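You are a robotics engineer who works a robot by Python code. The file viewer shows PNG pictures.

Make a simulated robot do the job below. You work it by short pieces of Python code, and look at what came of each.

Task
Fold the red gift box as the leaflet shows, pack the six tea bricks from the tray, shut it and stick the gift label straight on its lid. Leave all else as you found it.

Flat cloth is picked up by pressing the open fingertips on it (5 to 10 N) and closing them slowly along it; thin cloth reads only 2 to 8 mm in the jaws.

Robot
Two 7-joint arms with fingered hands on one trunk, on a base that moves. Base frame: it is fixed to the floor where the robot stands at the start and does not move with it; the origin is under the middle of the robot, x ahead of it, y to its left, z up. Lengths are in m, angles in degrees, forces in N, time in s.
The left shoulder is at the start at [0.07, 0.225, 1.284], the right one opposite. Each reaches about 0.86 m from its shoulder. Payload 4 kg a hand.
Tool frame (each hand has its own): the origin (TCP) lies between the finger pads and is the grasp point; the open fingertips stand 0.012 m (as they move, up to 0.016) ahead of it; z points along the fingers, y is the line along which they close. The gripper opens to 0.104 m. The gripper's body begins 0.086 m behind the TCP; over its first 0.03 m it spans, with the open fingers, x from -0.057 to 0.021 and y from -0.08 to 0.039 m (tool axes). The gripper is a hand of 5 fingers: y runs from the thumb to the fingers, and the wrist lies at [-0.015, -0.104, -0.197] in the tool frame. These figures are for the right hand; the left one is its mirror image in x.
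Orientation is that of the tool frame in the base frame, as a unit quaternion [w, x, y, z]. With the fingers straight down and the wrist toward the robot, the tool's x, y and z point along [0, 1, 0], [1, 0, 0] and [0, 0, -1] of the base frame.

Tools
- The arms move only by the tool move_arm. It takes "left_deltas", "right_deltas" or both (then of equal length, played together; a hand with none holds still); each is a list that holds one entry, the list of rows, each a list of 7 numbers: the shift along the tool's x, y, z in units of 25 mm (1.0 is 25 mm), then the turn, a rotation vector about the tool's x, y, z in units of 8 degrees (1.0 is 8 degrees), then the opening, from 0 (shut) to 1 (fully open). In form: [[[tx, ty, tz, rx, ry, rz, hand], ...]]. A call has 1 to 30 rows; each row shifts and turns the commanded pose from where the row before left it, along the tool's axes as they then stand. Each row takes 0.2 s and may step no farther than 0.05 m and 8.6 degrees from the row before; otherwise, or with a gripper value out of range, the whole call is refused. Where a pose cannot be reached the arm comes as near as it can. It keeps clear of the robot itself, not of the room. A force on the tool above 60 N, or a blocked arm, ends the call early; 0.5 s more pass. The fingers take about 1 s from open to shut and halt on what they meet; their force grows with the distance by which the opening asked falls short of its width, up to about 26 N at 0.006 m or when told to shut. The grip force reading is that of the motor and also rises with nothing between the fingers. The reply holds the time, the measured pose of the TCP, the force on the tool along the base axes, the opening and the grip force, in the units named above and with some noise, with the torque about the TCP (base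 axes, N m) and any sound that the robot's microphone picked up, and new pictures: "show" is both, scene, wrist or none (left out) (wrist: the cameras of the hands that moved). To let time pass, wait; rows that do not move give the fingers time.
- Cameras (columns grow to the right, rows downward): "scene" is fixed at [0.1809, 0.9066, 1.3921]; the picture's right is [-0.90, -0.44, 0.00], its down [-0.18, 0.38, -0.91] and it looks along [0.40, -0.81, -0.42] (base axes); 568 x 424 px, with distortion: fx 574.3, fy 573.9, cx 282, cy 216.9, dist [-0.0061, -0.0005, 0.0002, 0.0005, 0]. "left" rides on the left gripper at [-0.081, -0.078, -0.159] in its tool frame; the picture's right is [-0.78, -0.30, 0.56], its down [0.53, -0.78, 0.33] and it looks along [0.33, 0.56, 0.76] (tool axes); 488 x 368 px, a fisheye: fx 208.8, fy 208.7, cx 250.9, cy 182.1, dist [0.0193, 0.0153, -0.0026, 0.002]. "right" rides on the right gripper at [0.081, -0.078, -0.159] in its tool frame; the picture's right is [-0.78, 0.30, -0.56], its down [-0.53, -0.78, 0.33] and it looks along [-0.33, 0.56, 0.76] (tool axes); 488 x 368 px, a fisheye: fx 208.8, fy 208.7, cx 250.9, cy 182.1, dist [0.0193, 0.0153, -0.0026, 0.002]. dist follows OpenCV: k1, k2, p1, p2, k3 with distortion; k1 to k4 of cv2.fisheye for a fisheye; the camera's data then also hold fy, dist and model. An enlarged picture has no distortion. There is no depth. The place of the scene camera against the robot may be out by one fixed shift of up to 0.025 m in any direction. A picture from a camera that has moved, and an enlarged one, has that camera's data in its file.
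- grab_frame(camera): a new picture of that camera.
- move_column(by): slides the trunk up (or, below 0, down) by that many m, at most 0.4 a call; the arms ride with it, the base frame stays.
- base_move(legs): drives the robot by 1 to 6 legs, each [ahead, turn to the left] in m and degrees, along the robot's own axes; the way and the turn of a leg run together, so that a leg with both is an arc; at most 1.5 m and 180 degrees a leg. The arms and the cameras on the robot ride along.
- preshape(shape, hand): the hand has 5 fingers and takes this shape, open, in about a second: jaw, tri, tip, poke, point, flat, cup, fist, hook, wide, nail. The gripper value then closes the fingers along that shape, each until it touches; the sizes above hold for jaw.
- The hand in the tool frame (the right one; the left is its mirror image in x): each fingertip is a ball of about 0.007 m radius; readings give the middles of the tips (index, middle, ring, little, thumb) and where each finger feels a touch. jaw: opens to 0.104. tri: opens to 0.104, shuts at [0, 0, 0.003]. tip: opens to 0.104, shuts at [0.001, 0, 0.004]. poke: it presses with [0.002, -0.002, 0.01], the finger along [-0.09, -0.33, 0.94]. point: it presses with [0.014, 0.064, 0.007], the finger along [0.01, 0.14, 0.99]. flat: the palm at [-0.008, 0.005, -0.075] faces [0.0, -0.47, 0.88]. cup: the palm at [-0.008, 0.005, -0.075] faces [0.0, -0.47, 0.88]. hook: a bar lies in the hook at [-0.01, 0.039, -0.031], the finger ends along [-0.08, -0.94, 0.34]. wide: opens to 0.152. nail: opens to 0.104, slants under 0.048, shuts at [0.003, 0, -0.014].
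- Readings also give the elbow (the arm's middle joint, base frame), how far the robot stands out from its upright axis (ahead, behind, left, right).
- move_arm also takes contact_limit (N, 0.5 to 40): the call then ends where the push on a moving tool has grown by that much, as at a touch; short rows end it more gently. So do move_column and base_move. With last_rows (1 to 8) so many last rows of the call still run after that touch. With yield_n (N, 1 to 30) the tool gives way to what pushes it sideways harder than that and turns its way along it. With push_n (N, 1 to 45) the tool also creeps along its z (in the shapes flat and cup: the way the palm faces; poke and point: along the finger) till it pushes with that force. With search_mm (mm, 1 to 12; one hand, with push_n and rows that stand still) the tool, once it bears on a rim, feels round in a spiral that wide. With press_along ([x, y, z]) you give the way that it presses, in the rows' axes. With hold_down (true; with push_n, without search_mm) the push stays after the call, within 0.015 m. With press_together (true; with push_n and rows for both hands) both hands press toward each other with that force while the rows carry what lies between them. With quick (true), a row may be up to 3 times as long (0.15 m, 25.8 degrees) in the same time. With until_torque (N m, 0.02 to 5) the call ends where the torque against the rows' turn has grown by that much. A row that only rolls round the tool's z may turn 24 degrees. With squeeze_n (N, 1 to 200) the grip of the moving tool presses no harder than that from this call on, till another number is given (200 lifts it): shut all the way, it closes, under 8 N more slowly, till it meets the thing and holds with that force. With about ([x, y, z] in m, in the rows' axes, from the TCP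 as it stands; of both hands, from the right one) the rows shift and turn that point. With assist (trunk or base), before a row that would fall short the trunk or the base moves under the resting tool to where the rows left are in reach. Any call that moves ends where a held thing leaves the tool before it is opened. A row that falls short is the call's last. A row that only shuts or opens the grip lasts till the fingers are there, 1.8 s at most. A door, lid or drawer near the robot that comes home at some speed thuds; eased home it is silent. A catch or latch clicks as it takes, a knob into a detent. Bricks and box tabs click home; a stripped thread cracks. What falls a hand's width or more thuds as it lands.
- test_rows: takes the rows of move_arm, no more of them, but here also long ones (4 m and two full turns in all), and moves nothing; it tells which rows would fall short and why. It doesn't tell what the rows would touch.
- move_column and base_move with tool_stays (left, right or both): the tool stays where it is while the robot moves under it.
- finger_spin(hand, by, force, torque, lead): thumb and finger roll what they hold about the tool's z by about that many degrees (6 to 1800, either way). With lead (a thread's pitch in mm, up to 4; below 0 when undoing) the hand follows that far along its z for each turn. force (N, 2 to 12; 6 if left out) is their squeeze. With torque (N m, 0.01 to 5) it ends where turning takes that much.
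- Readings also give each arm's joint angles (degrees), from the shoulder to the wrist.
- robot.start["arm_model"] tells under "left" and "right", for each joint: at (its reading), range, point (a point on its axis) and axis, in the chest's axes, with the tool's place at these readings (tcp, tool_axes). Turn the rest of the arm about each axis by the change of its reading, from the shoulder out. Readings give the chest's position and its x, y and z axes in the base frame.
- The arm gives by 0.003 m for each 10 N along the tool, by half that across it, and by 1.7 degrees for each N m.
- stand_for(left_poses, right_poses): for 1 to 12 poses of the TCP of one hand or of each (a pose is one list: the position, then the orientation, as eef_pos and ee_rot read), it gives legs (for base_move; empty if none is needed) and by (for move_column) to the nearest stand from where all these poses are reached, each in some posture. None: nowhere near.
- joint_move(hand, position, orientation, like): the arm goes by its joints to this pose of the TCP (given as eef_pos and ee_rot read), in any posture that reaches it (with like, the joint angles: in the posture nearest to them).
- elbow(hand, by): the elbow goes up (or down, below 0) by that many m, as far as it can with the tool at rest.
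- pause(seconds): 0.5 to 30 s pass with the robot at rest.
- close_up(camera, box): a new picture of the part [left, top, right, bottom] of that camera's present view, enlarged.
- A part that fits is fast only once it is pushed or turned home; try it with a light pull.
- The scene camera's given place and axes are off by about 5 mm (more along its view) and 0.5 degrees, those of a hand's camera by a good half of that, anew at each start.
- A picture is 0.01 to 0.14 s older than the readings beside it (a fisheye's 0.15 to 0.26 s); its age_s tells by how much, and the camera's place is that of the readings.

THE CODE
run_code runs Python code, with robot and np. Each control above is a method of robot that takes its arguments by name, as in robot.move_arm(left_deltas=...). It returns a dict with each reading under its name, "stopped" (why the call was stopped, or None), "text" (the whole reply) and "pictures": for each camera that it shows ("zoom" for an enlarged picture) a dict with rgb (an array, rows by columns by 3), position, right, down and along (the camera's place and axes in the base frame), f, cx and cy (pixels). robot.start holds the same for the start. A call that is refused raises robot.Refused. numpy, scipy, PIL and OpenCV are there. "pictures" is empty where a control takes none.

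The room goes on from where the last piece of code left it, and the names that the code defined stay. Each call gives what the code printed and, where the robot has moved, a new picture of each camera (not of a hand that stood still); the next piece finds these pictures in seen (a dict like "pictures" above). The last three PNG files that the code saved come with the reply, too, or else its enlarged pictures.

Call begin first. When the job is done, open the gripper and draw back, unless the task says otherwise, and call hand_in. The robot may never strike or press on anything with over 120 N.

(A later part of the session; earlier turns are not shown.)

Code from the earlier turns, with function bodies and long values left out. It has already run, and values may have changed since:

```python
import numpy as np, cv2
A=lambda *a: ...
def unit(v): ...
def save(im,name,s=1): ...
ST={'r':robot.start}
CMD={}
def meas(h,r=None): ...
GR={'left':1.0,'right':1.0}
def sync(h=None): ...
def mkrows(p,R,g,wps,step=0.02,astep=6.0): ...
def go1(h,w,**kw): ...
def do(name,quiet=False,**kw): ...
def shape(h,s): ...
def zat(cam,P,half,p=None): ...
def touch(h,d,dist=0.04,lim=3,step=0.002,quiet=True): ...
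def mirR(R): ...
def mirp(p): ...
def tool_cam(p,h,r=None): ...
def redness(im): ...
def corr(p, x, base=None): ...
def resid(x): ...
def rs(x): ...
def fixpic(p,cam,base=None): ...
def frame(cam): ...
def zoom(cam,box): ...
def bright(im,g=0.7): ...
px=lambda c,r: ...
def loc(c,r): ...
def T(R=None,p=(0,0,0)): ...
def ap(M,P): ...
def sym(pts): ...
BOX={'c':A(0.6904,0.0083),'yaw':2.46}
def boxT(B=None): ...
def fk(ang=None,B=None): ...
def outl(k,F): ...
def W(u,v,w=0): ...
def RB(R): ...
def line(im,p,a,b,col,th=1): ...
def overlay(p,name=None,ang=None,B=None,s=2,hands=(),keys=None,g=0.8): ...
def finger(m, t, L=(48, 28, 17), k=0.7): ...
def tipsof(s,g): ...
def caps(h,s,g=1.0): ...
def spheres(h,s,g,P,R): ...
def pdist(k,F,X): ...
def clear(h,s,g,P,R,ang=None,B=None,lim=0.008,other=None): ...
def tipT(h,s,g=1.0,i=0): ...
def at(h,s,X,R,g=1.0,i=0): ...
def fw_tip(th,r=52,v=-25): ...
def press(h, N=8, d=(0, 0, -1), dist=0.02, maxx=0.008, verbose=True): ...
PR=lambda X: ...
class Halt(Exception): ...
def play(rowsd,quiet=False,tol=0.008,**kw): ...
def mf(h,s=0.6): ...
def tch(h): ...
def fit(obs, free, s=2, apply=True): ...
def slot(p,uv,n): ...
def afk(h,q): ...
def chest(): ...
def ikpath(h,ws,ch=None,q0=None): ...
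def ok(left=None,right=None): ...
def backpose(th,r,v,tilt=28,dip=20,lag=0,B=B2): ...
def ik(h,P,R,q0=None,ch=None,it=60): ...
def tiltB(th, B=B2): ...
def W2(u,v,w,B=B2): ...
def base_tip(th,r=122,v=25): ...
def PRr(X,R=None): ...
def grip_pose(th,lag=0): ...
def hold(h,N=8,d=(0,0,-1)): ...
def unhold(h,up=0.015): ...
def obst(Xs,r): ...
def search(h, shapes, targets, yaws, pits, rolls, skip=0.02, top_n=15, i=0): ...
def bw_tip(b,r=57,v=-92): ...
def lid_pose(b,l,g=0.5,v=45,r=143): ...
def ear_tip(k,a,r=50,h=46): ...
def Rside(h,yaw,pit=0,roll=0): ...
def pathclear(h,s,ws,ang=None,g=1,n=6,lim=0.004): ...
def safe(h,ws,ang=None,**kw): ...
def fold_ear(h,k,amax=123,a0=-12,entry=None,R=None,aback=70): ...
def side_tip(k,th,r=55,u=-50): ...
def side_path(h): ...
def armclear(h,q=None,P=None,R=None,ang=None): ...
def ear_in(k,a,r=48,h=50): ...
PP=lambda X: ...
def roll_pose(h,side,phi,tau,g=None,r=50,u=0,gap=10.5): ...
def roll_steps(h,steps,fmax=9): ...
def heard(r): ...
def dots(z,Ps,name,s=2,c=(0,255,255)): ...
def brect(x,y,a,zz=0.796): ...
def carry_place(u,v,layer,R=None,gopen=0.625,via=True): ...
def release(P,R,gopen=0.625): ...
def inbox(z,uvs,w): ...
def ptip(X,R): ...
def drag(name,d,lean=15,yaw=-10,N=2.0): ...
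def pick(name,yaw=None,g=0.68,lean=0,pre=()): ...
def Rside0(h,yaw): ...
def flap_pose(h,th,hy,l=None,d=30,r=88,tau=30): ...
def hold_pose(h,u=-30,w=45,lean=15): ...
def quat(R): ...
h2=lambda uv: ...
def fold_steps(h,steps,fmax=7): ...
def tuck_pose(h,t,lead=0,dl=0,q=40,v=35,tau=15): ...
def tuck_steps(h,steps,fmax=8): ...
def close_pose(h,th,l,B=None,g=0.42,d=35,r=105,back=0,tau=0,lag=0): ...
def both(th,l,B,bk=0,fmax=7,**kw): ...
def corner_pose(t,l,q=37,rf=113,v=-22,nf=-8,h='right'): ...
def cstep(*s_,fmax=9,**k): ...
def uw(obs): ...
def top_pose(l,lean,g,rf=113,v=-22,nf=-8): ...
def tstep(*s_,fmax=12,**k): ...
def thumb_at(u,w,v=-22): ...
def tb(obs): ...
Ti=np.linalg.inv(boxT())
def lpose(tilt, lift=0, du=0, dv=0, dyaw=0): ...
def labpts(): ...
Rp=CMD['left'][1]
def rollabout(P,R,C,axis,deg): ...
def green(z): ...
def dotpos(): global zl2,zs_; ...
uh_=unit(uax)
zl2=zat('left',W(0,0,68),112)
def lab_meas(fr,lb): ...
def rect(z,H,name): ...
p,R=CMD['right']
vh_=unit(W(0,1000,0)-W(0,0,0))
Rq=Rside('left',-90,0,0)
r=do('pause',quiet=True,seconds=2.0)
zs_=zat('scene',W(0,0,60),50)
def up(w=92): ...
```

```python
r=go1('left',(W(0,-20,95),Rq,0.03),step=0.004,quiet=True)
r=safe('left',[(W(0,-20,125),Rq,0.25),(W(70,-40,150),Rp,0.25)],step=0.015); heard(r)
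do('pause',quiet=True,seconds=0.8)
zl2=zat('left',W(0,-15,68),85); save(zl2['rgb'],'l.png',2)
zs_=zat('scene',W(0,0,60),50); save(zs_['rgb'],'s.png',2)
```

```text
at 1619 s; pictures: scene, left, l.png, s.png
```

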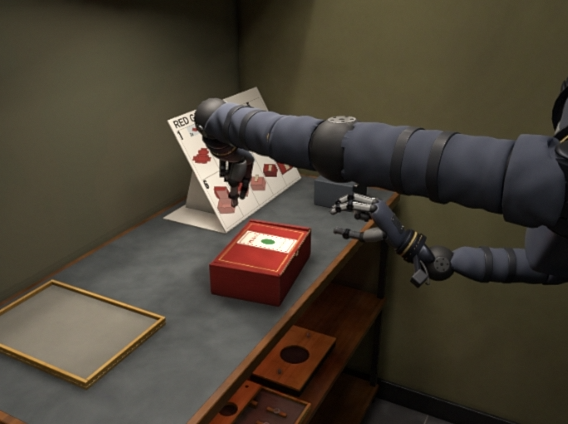

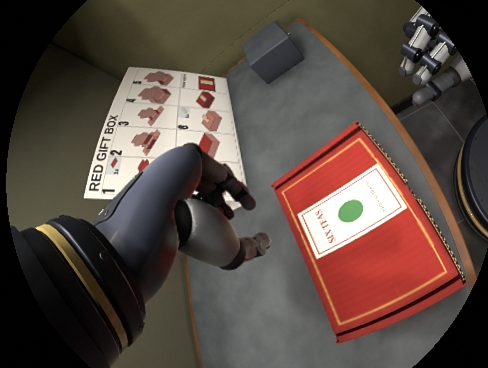

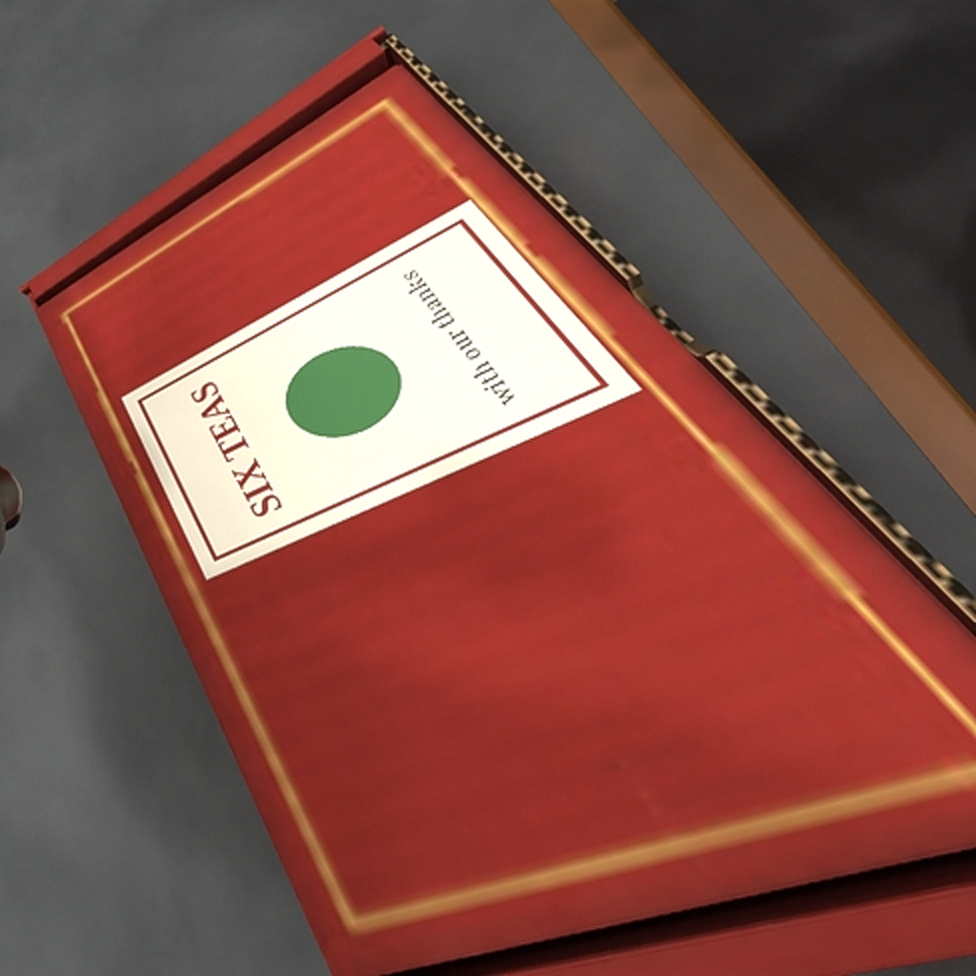

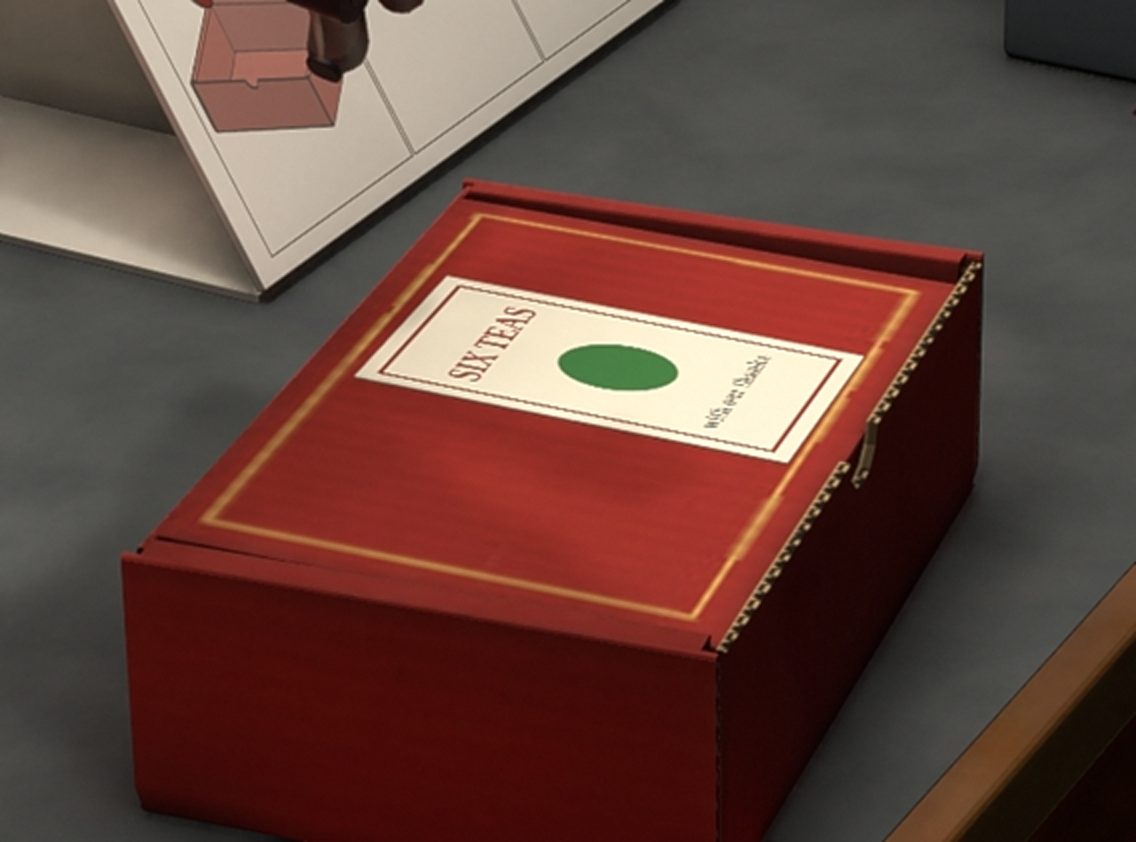

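```python
r=safe('left',[(W(10,-20,150),Rq,0.25)],step=0.02)
shape('left','poke'); print(GR,ST['r']['left_fingertips'])
from scipy.spatial.transform import Rotation as Ro
fd=unit(A(0.09,-0.33,0.94)); d0=Rq@fd; axq=np.cross(d0,A(0,0,-1)); angq=np.arcsin(np.linalg.norm(axq))
Rk=Ro.from_rotvec(unit(axq)*angq*0.6).as_matrix()@Rq
off=A(-0.002,-0.002,0.01)
def PK(u,v,w): return W(u,v,w)-Rk@off
pts=((23,-19),(46,-19),(46,0),(46,-39),(0,-39),(0,0),(-25,-19),(-48,-18),(-48,1),(-48,-38))
print([ok(left=[(PK(u,v,66),Rk,GR['left'])]) for u,v in pts])
print(clear('left','poke',GR['left'],PK(0,-20,68),Rk,lim=0.03))
```

```text
{'left': 1.0, 'right': 0.3} [[-0.002, 0.006, 0.0051], [0.0095, -0.0026, -0.0408], [0.0254, -0.0072, -0.0509], [0.0387, -0.0084, -0.055], [-0.0095, 0.0024, -0.0393]]
[True, True, True, True, True, True, True, True, True, True]
{'lid': ('i2', 1)}
at 1621 s; pictures: scene, left
```

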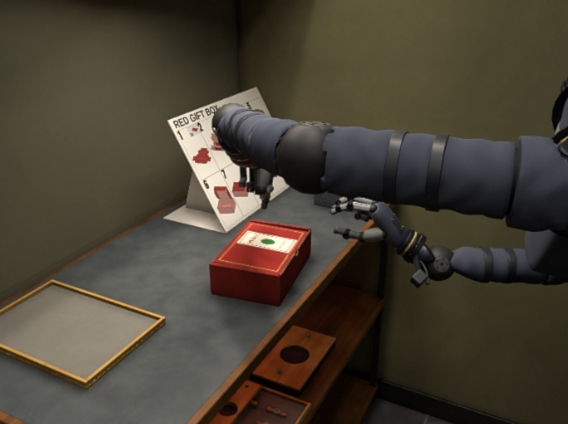

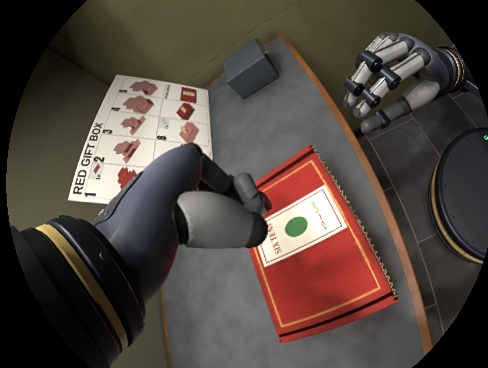

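```python
off=A(-0.002,0.006,0.0051)
def PK(u,v,w): return W(u,v,w+7)-Rk@off
g=GR['left']
r=safe('left',[(PK(23,-19,110),Rk,g),(PK(23,-19,84),Rk,g)],step=0.015)
for u,v in pts:
    go1('left',(PK(u,v,82),Rk,g),step=0.012,quiet=True)
    go1('left',(PK(u,v,75),Rk,g),step=0.004,quiet=True)
    okp=press('left',N=7,dist=0.013,maxx=0.006,verbose=False); heard(ST['r'])
    r=do('pause',quiet=True,seconds=1.2); heard(r); pm,Rm=meas('left'); t=tch('left')
    print((u,v),okp,r['left_mean force'],np.round(ap(Ti,pm+Rm@A(*t[0]))*1000,1) if t and t[0] else t)
    go1('left',(PK(u,v,82),Rk,g),step=0.004,quiet=True)
r=safe('left',[(PK(-20,-30,120),Rk,g),(W(70,-40,150),Rp,g)],step=0.015); heard(r)
do('pause',quiet=True,seconds=0.8)
zl2=zat('left',W(0,-5,68),100); save(zl2['rgb'],'l.png',2)
zs_=zat('scene',W(0,0,60),50); save(zs_['rgb'],'s.png',2)
```

```text
(23, -19) True [0.58, -0.32, 6.97] [ 19.9 -19.2  67.6]
(46, -19) True [-1.14, 2.36, 8.72] [ 41.8 -15.8  68. ]
(46, 0) True [-0.92, 3.35, 7.0] [42.1  2.2 69. ]
(46, -39) True [-0.65, 2.01, 7.51] [ 39.8 -37.6  68.4]
(0, -39) True [-0.37, 0.94, 6.22] [ -3.6 -38.6  66.8]
(0, 0) True [-1.24, 1.75, 5.71] [-3.9 -0.8 68.1]
(-25, -19) True [0.05, -0.44, 6.73] [-29.5 -18.4  65.1]
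no touch
t=1707.9 stop=None
 L p=[ 0.6458 -0.0424  0.8567] z=[-0.03 -0.21 -0.98] y=[ 0.13 -0.97  0.2 ] F=[-0.7, -0.6, 1.9] op=0.0000 gf=0.0
   | left_touch: [[-0.0051, 0.0034, 0.011], -, -, -, -]
   | left joints allow a turn about the tool's z of: [50.0, -20.0]
(-48, -18) False [-0.42, -0.08, 2.21] [-53.6 -15.3  64.5]
(-48, 1) True [-0.8, 1.49, 6.82] [-53.    1.7  63.2]
(-48, -38) True [-0.78, 0.92, 6.7] [-53.1 -23.2  65.7]
at 1740 s; pictures: scene, left, l.png, s.png
```

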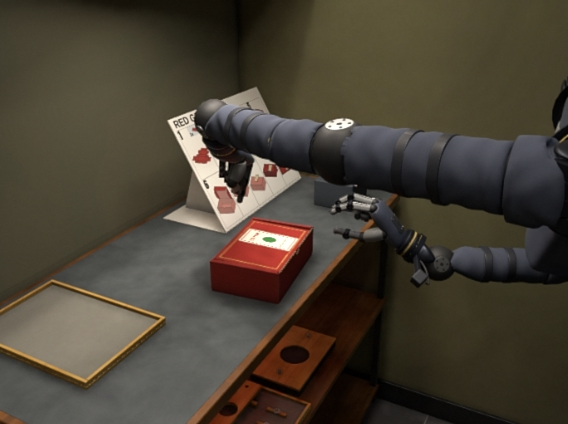

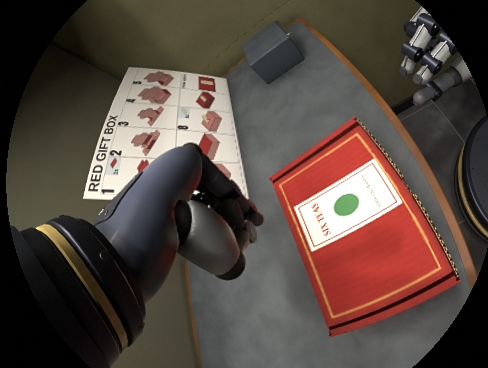

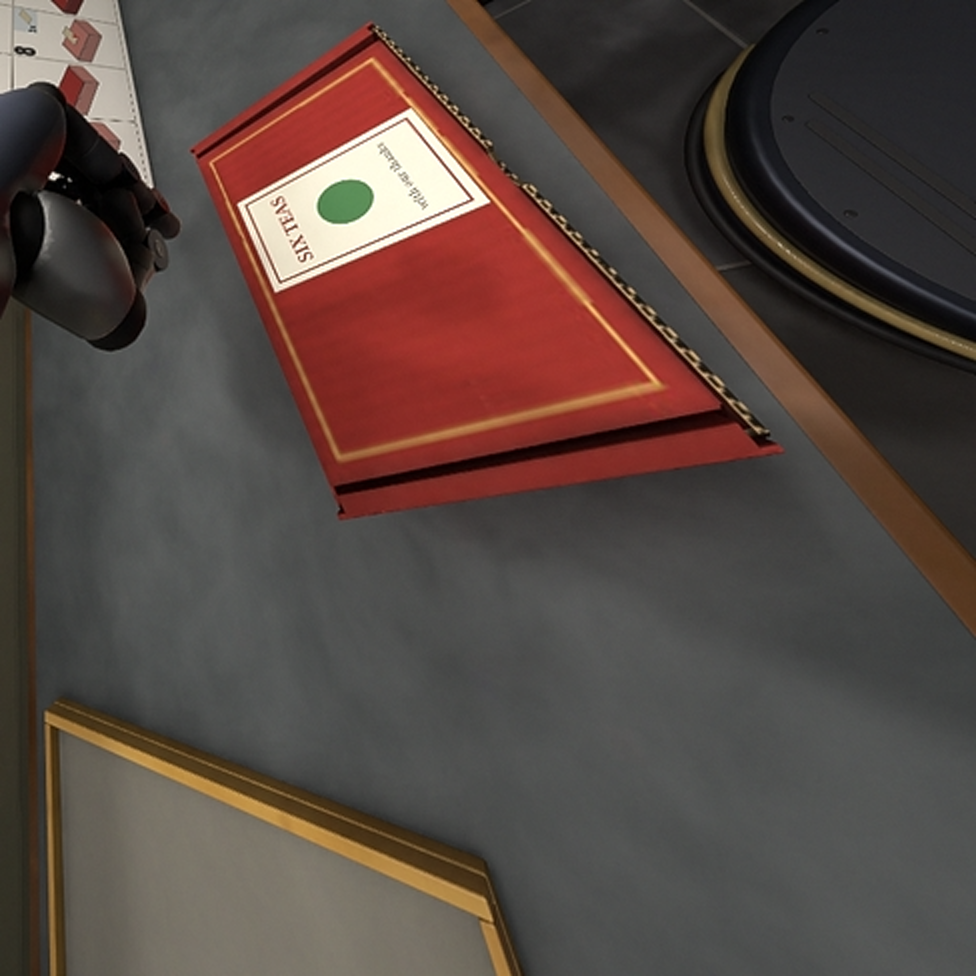

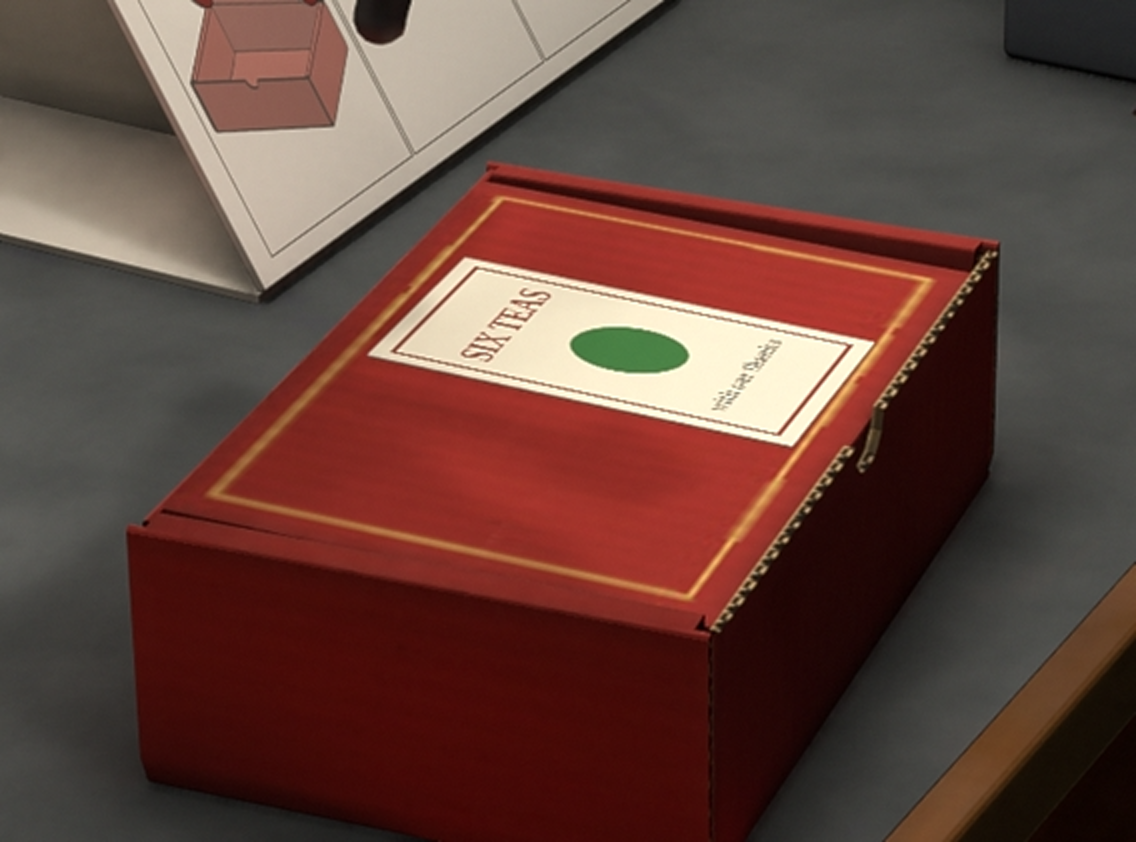

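```python
H1=lab_meas([(340,459),(210,162),(373,58),(664,387)],[(275,293),(237,202),(411,107),(490,202)])
H2=lab_meas([(211,496),(499,197),(932,278),(691,598)],[(368,355),(465,257),(874,341),(793,446)])
for k,a,b in [('BL',(340,459),(211,496)),('BR',(210,162),(499,197)),('FR',(373,58),(932,278)),('FL',(664,387),(691,598))]:
    print(k,tb([(zl2,a),(zs_,b)])[1])
rect(zl2,H1,'a.png')
zr2=zat('right',W(-60,-10,40),110); save(bright(zr2['rgb']),'r.png',2)
```

```text
[[56.0, 9.5], [54.20000076293945, -50.400001525878906], [-58.400001525878906, -48.5], [-57.20000076293945, 10.5]] centre [ -1.3 -19.7] yaw -0.72 -1.46
[[55.5, 8.100000381469727], [54.70000076293945, -51.0], [-57.900001525878906, -48.20000076293945], [-57.5, 10.899999618530273]] centre [ -1.3 -20.1] yaw -1.43 -0.55
BL [64.  75.8 68.6]
BR [  59.2 -103.9   66. ]
FR [-63.7 -99.8  62.3]
FL [-57.3  80.3  65.1]
at 1740 s; pictures: a.png, r.png
```

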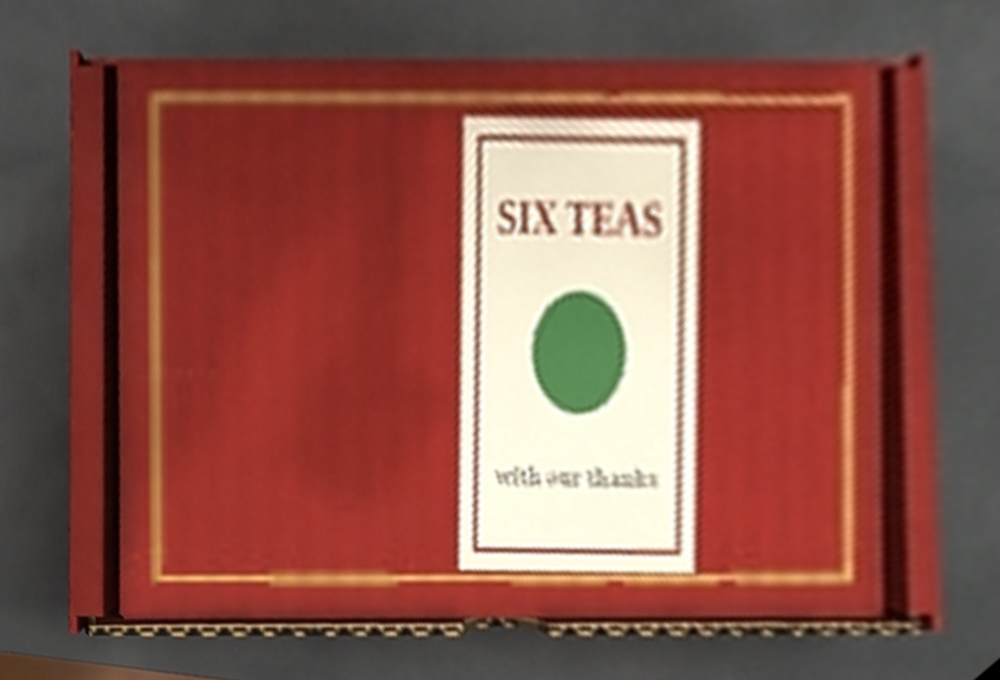

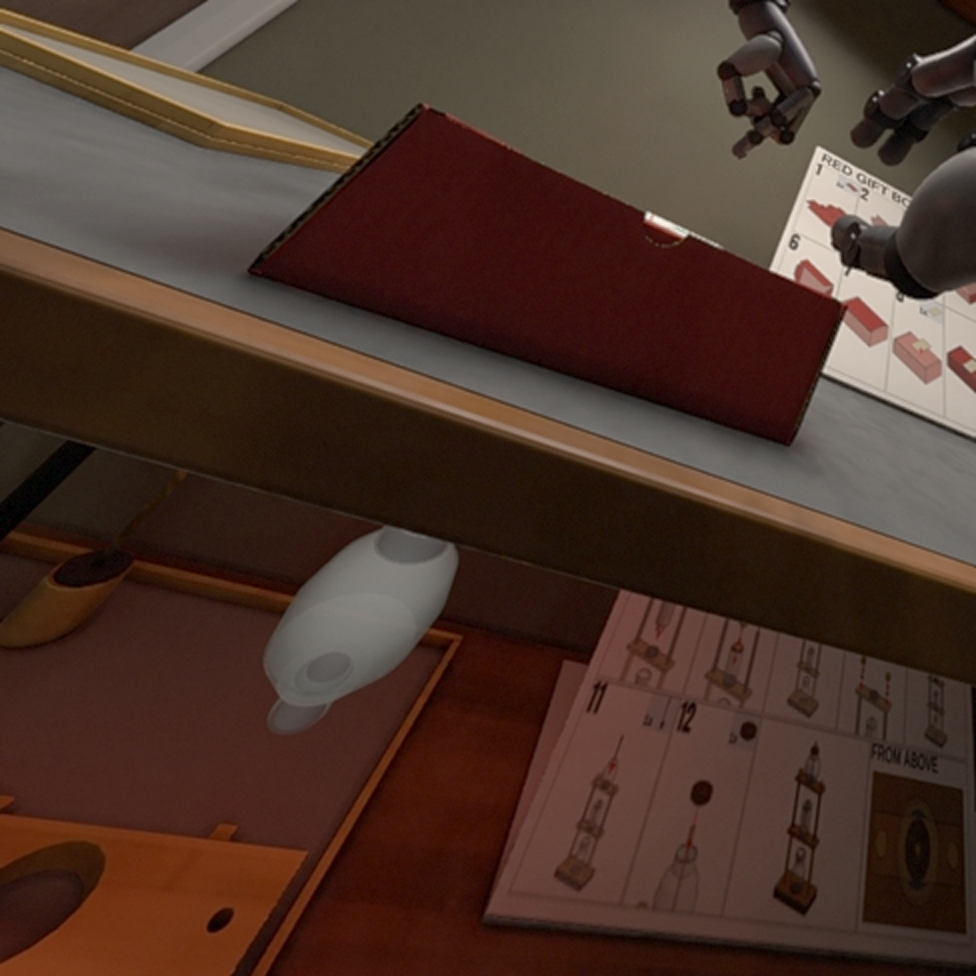

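```python
BOX['c']=W(0.5,-11,0)[:2].copy(); BOX['yaw']=BOX['yaw']-1.9; Ti=np.linalg.inv(boxT())
uh_=unit(W(1000,0,0)-W(0,0,0)); vh_=unit(W(0,1000,0)-W(0,0,0))
Rq=Rside('left',-90,0,0)
Rd=Ro.from_rotvec(uh_*np.radians(-17)).as_matrix()@Rq
print(np.round(Ti[:3,:3]@Rd,2))
r=safe('left',[(W(0,40,170),Rd,GR['left'])],step=0.02)
shape('left','point'); tp=A(*ST['r']['left_fingertips'][0]); print(GR,ST['r']['left_fingertips'])
def PD(u,v,w): return W(u,v,w+7)-Rd@tp
g=GR['left']
print(clear('left','point',g,PD(-1,-25,67),Rd,lim=0.03),ok(left=[(PD(-1,-25,67),Rd,g),(PD(-1,-15,67),Rd,g)]))
print(clear('left','point',g,PD(-1,-25,87),Rd,lim=0.05))
```

```text
[[ 1.    0.   -0.  ]
 [ 0.   -0.96 -0.29]
 [-0.    0.29 -0.96]]
{'left': 1.0, 'right': 0.3} [[-0.0132, 0.0663, -0.0023], [0.0094, -0.0082, -0.0518], [0.0245, -0.01, -0.0596], [0.039, -0.0107, -0.0609], [-0.0183, 0.0331, -0.0281]]
{'B': ('l0', 22), 'sL': ('t0', 27), 'IL': ('t0', 27), 'lid': ('i2', -5), 'fL': ('t0', 25)} True
{'B': ('l0', 39), 'SL': ('t0', 47), 'sL': ('t0', 43), 'IL': ('t0', 43), 'lid': ('i2', 15), 'fL': ('t0', 43)}
at 1743 s; pictures: scene, left
```

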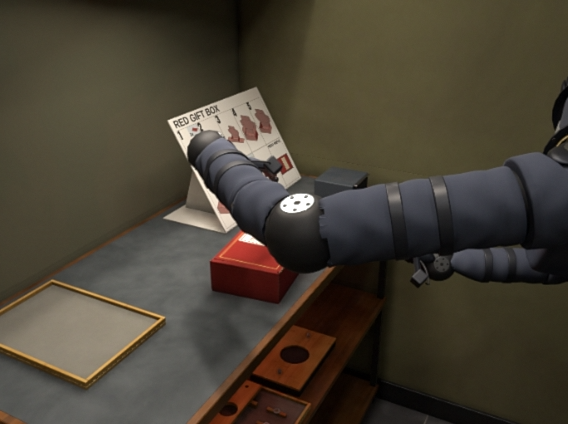

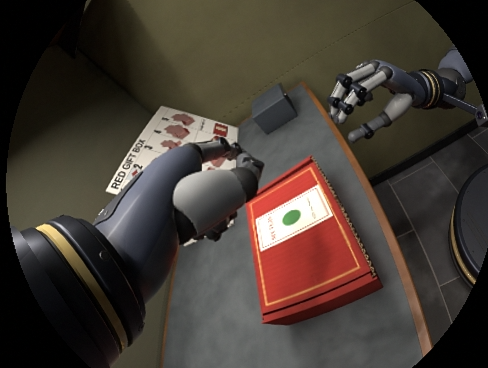

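```python
print(ST['r']['left_elbow'])
r=safe('left',[(PD(-1,-22,120),Rd,g),(PD(-1,-22,86),Rd,g)],step=0.015); print(r['left_elbow'])
F0=mf('left',1.0)
p,R=CMD['left']
r=robot.move_arm(left_deltas=[mkrows(p,R,g,[(p-A(0,0,0.022),R)],0.001)[0]],contact_limit=1.5); ST['r']=r
print(r['stopped']); pm=meas('left')[0]; CMD['left']=(A(p[0],p[1],pm[2]),R)
f=mf('left',1.0)-F0; print(f.round(2),tch('left'),ST['r']['left_fingertips'][0])
for i in range(4):
    if f[2]>1.6: break
    go1('left',(CMD['left'][0]-A(0,0,0.0006),R,g),quiet=True); f=mf('left',1.0)-F0; print(f.round(2),tch('left'))
za0=zat('left',W(0,-15,68),90); save(za0['rgb'],'a.png',2)
for i in range(4):
    go1('left',(CMD['left'][0]+vh_*0.0015,R,g),quiet=True); f=mf('left',1.0)-F0
    pm,Rm=meas('left'); print('lat',round(f@vh_,2),'norm',round(f[2],2),np.round(ap(Ti,pm+Rm@A(*ST['r']['left_fingertips'][0]))*1000,1),tch('left'))
za1=zat('left',W(0,-15,68),90); save(za1['rgb'],'b.png',2)
```

```text
[0.4389, 0.3473, 1.1009]
[0.4336, 0.3184, 1.05]
stopped in row 20 (left hand): the force on the tool changed by as much as was asked; the commanded pose now lies on the row's line, as far along as the tool got
[-0.35  0.23  1.97] [[-0.0142, 0.0618, 0.0048], None, None, None, None] [-0.0134, 0.0638, -0.0003]
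lat -0.74 norm 2.65 [ -3.2 -17.9  71.9] [[-0.0139, 0.0607, 0.0052], None, None, None, None]
lat -0.22 norm 2.94 [ -2.  -15.1  72.4] [[-0.0141, 0.0611, 0.005], None, None, None, None]
lat -0.03 norm 2.56 [ -2.2 -14.7  72.5] [[-0.0135, 0.0599, 0.0055], None, None, None, None]
lat -0.25 norm 2.8 [ -2.5 -14.3  72.1] [[-0.0127, 0.0609, 0.0047], None, None, None, None]
at 1758 s; pictures: scene, left, a.png, b.png
```

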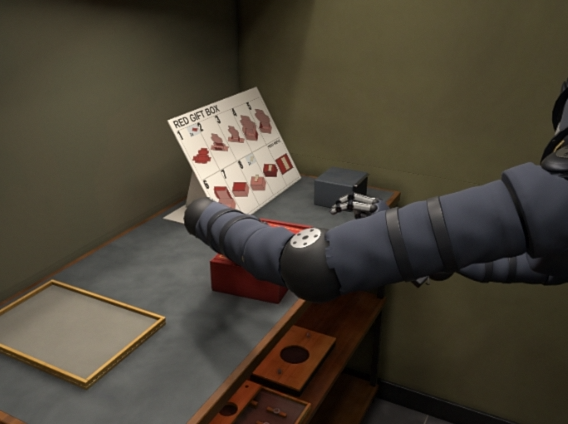

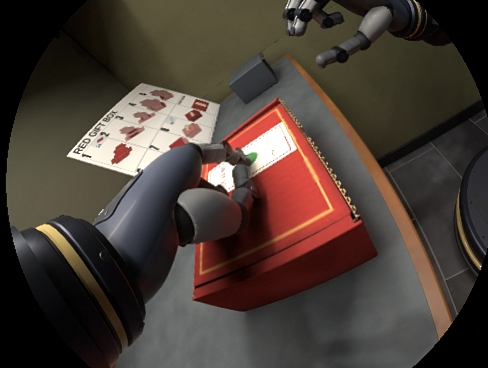

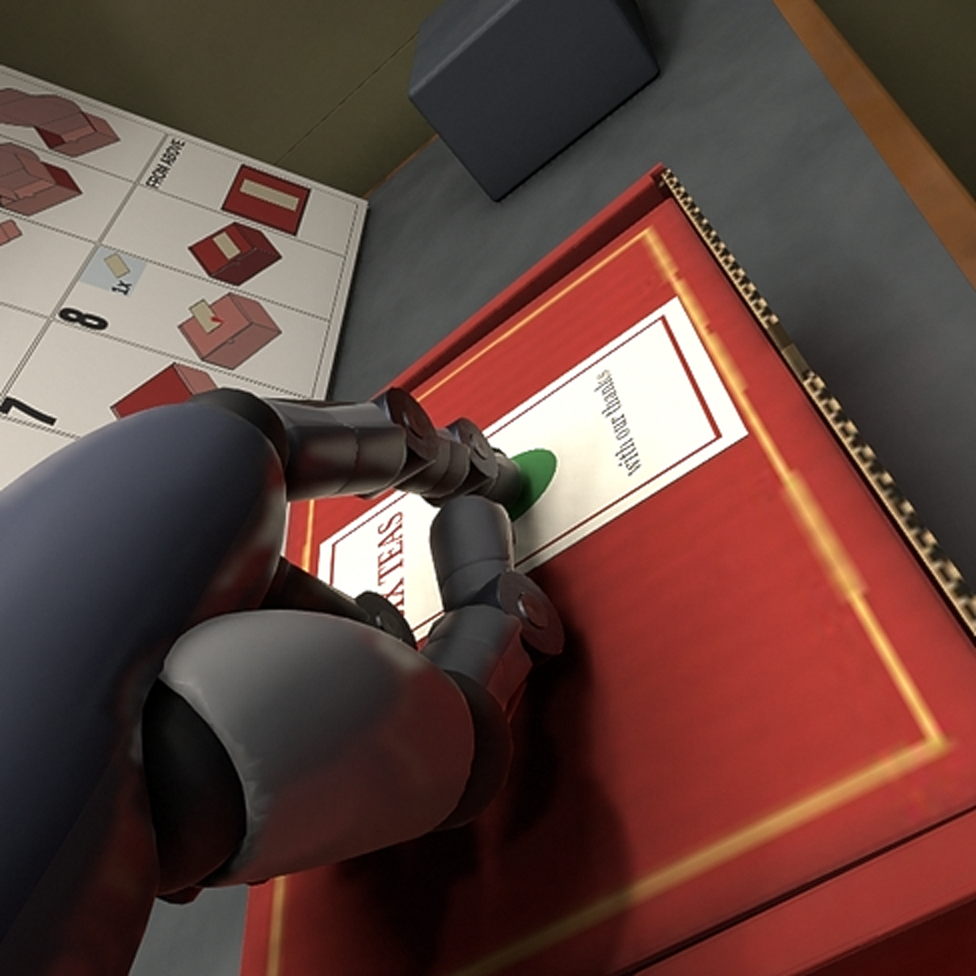

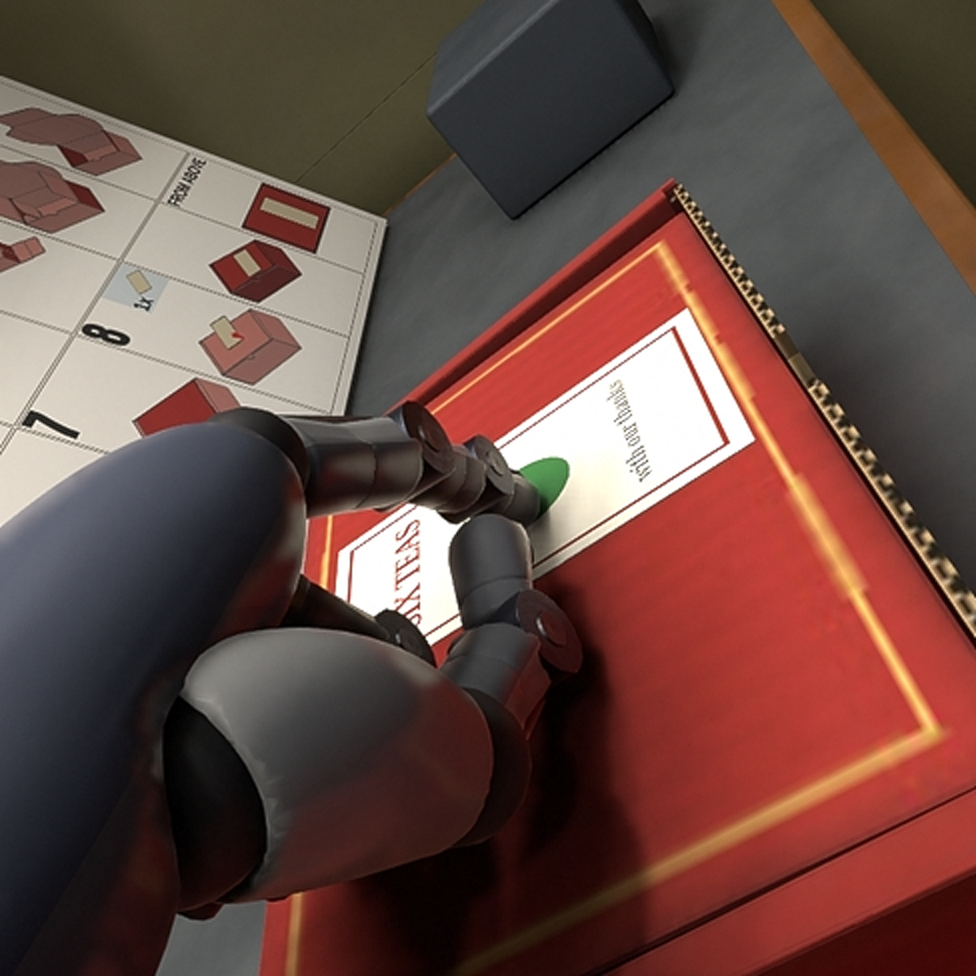

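```python
p,R=CMD['left']
go1('left',(p+A(0,0,0.02),R,g),step=0.004,quiet=True)
r=safe('left',[(PD(0,-20,125),Rd,g),(W(70,-20,160),Rp,g)],step=0.015)
do('pause',quiet=True,seconds=0.8)
zs_=zat('scene',W(0,11,60),50); save(zs_['rgb'],'s.png',2)
zl2=zat('left',W(0,-5,68),85); save(zl2['rgb'],'l.png',2)
```

```text
at 1762 s; pictures: scene, left, s.png, l.png
```

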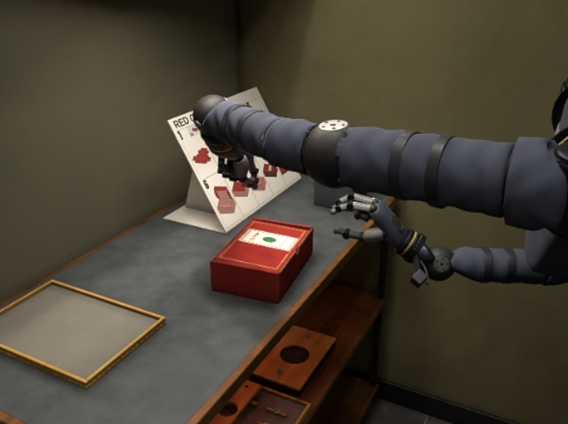

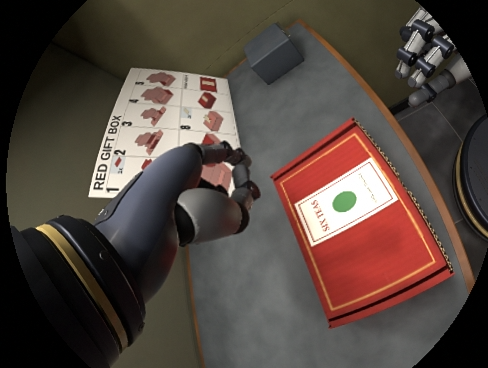

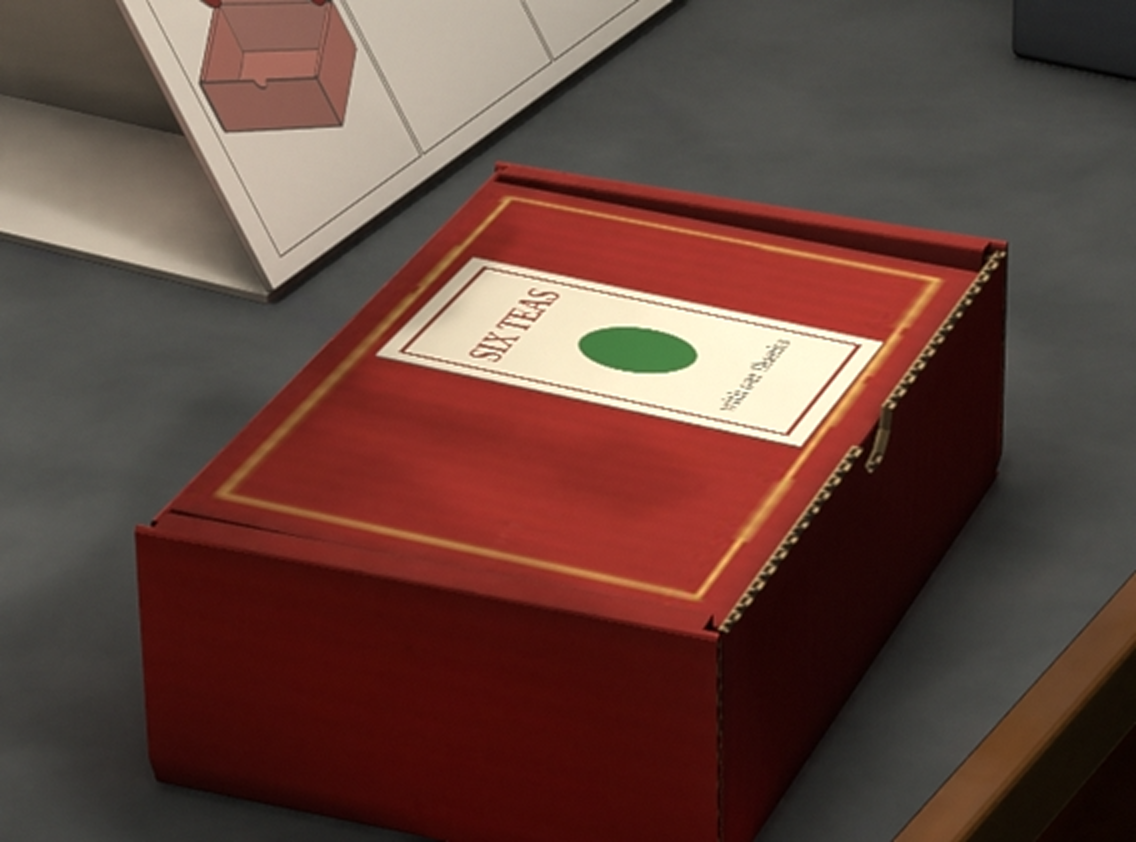

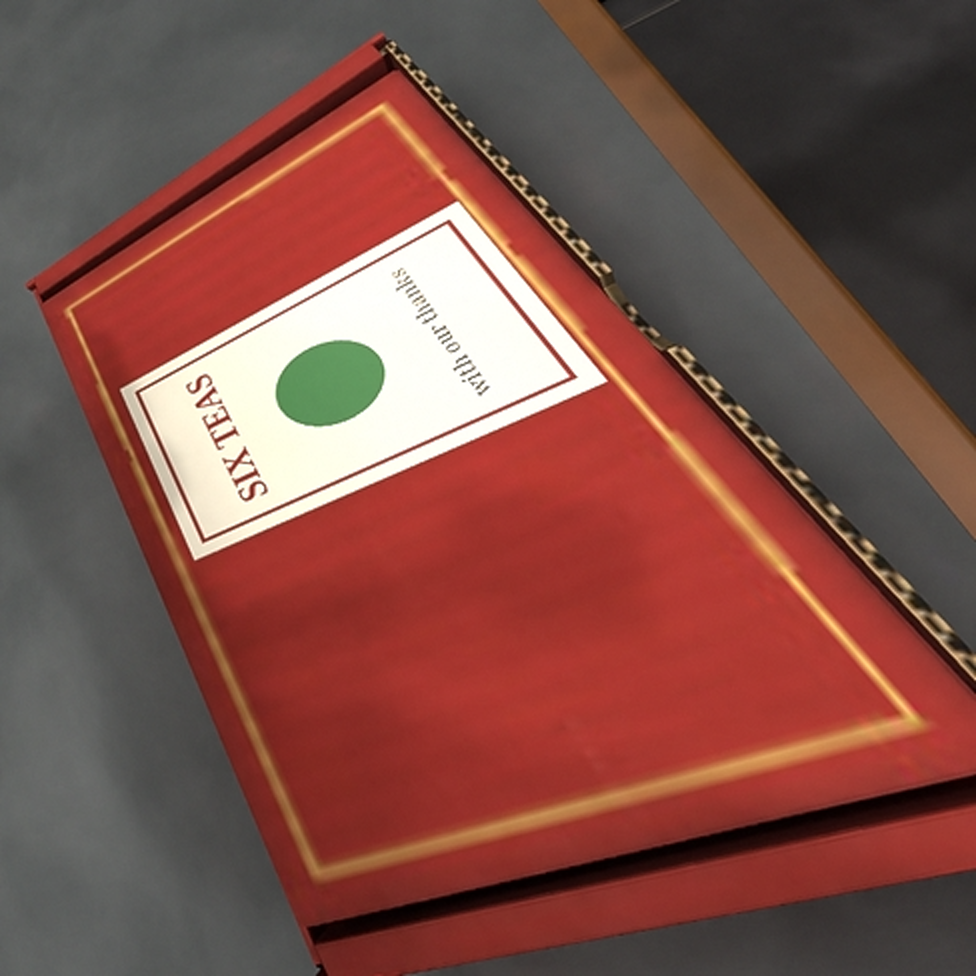

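```python
H1=lab_meas([(317,874),(68,312),(382,108),(922,722)],[(196,560),(120,389),(458,202),(607,382)])
Rd=Ro.from_rotvec(uh_*np.radians(-24)).as_matrix()@Rq
tp=A(-0.0134,0.064,0.0)
print(clear('left','point',g,PD(25,-38,67),Rd,lim=0.03),ok(left=[(PD(25,-38,67),Rd,g),(PD(25,-15,67),Rd,g)]))
r=safe('left',[(PD(25,-38,130),Rd,g),(PD(25,-38,84),Rd,g)],step=0.015); print(r['left_elbow'])
F0=mf('left',1.5)
p,R=CMD['left']
r=robot.move_arm(left_deltas=[mkrows(p,R,g,[(p-A(0,0,0.022),R)],0.001)[0]],contact_limit=1.5); ST['r']=r
print(r['stopped']); pm=meas('left')[0]; CMD['left']=(A(p[0],p[1],pm[2]),R)
f=mf('left',1.0)-F0; print(f.round(2),tch('left'),ST['r']['left_fingertips'][0])
def rel():
    z=zat('left',W(-20,-15,68),80); return z
zz=[rel()]
for i in range(4):
    r=go1('left',(CMD['left'][0]+vh_*0.003,R,g),quiet=True); fi=A(r['left_force'])-F0; f=mf('left',0.5)-F0
    pm,Rm=meas('left'); print('inst',round(fi@vh_,2),round(fi[2],2),'mean',round(f@vh_,2),round(f[2],2),np.round(ap(Ti,pm+Rm@A(*ST['r']['left_fingertips'][0]))*1000,1),ST['r']['left_fingertips'][0],tch('left'))
    zz.append(rel())
    if i==1: break
save(zz[0]['rgb'],'a.png',2); save(zz[-1]['rgb'],'b.png',2)
```

```text
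[[55.099998474121094, 9.399999618530273], [54.400001525878906, -50.20000076293945], [-59.099998474121094, -47.79999923706055], [-57.79999923706055, 11.199999809265137]] centre [ -1.8 -19.4] yaw -1.08 -0.94
{'B': ('r0', 7), 'sL': ('t0', 29), 'IL': ('t0', 29), 'lid': ('i2', -3), 'fL': ('t0', 26)} True
[0.4403, 0.271, 1.0386]
stopped in row 19 (left hand): the force on the tool changed by as much as was asked; the commanded pose now lies on the row's line, as far along as the tool got
[ 0.09 -0.12  0.88] [[-0.0144, 0.0605, 0.0048], None, None, None, None] [-0.0133, 0.0626, 0.0001]
inst -0.11 0.64 mean -0.43 1.58 [ 22.1 -33.3  73.5] [-0.0142, 0.0616, -0.0004] [[-0.0141, 0.0598, 0.005], None, None, None, None]
inst -0.8 1.84 mean -1.01 1.61 [ 22.4 -30.4  74.5] [-0.0142, 0.0616, -0.0004] [[-0.0149, 0.0595, 0.0053], None, None, None, None]
at 1773 s; pictures: scene, left, a.png, b.png
```

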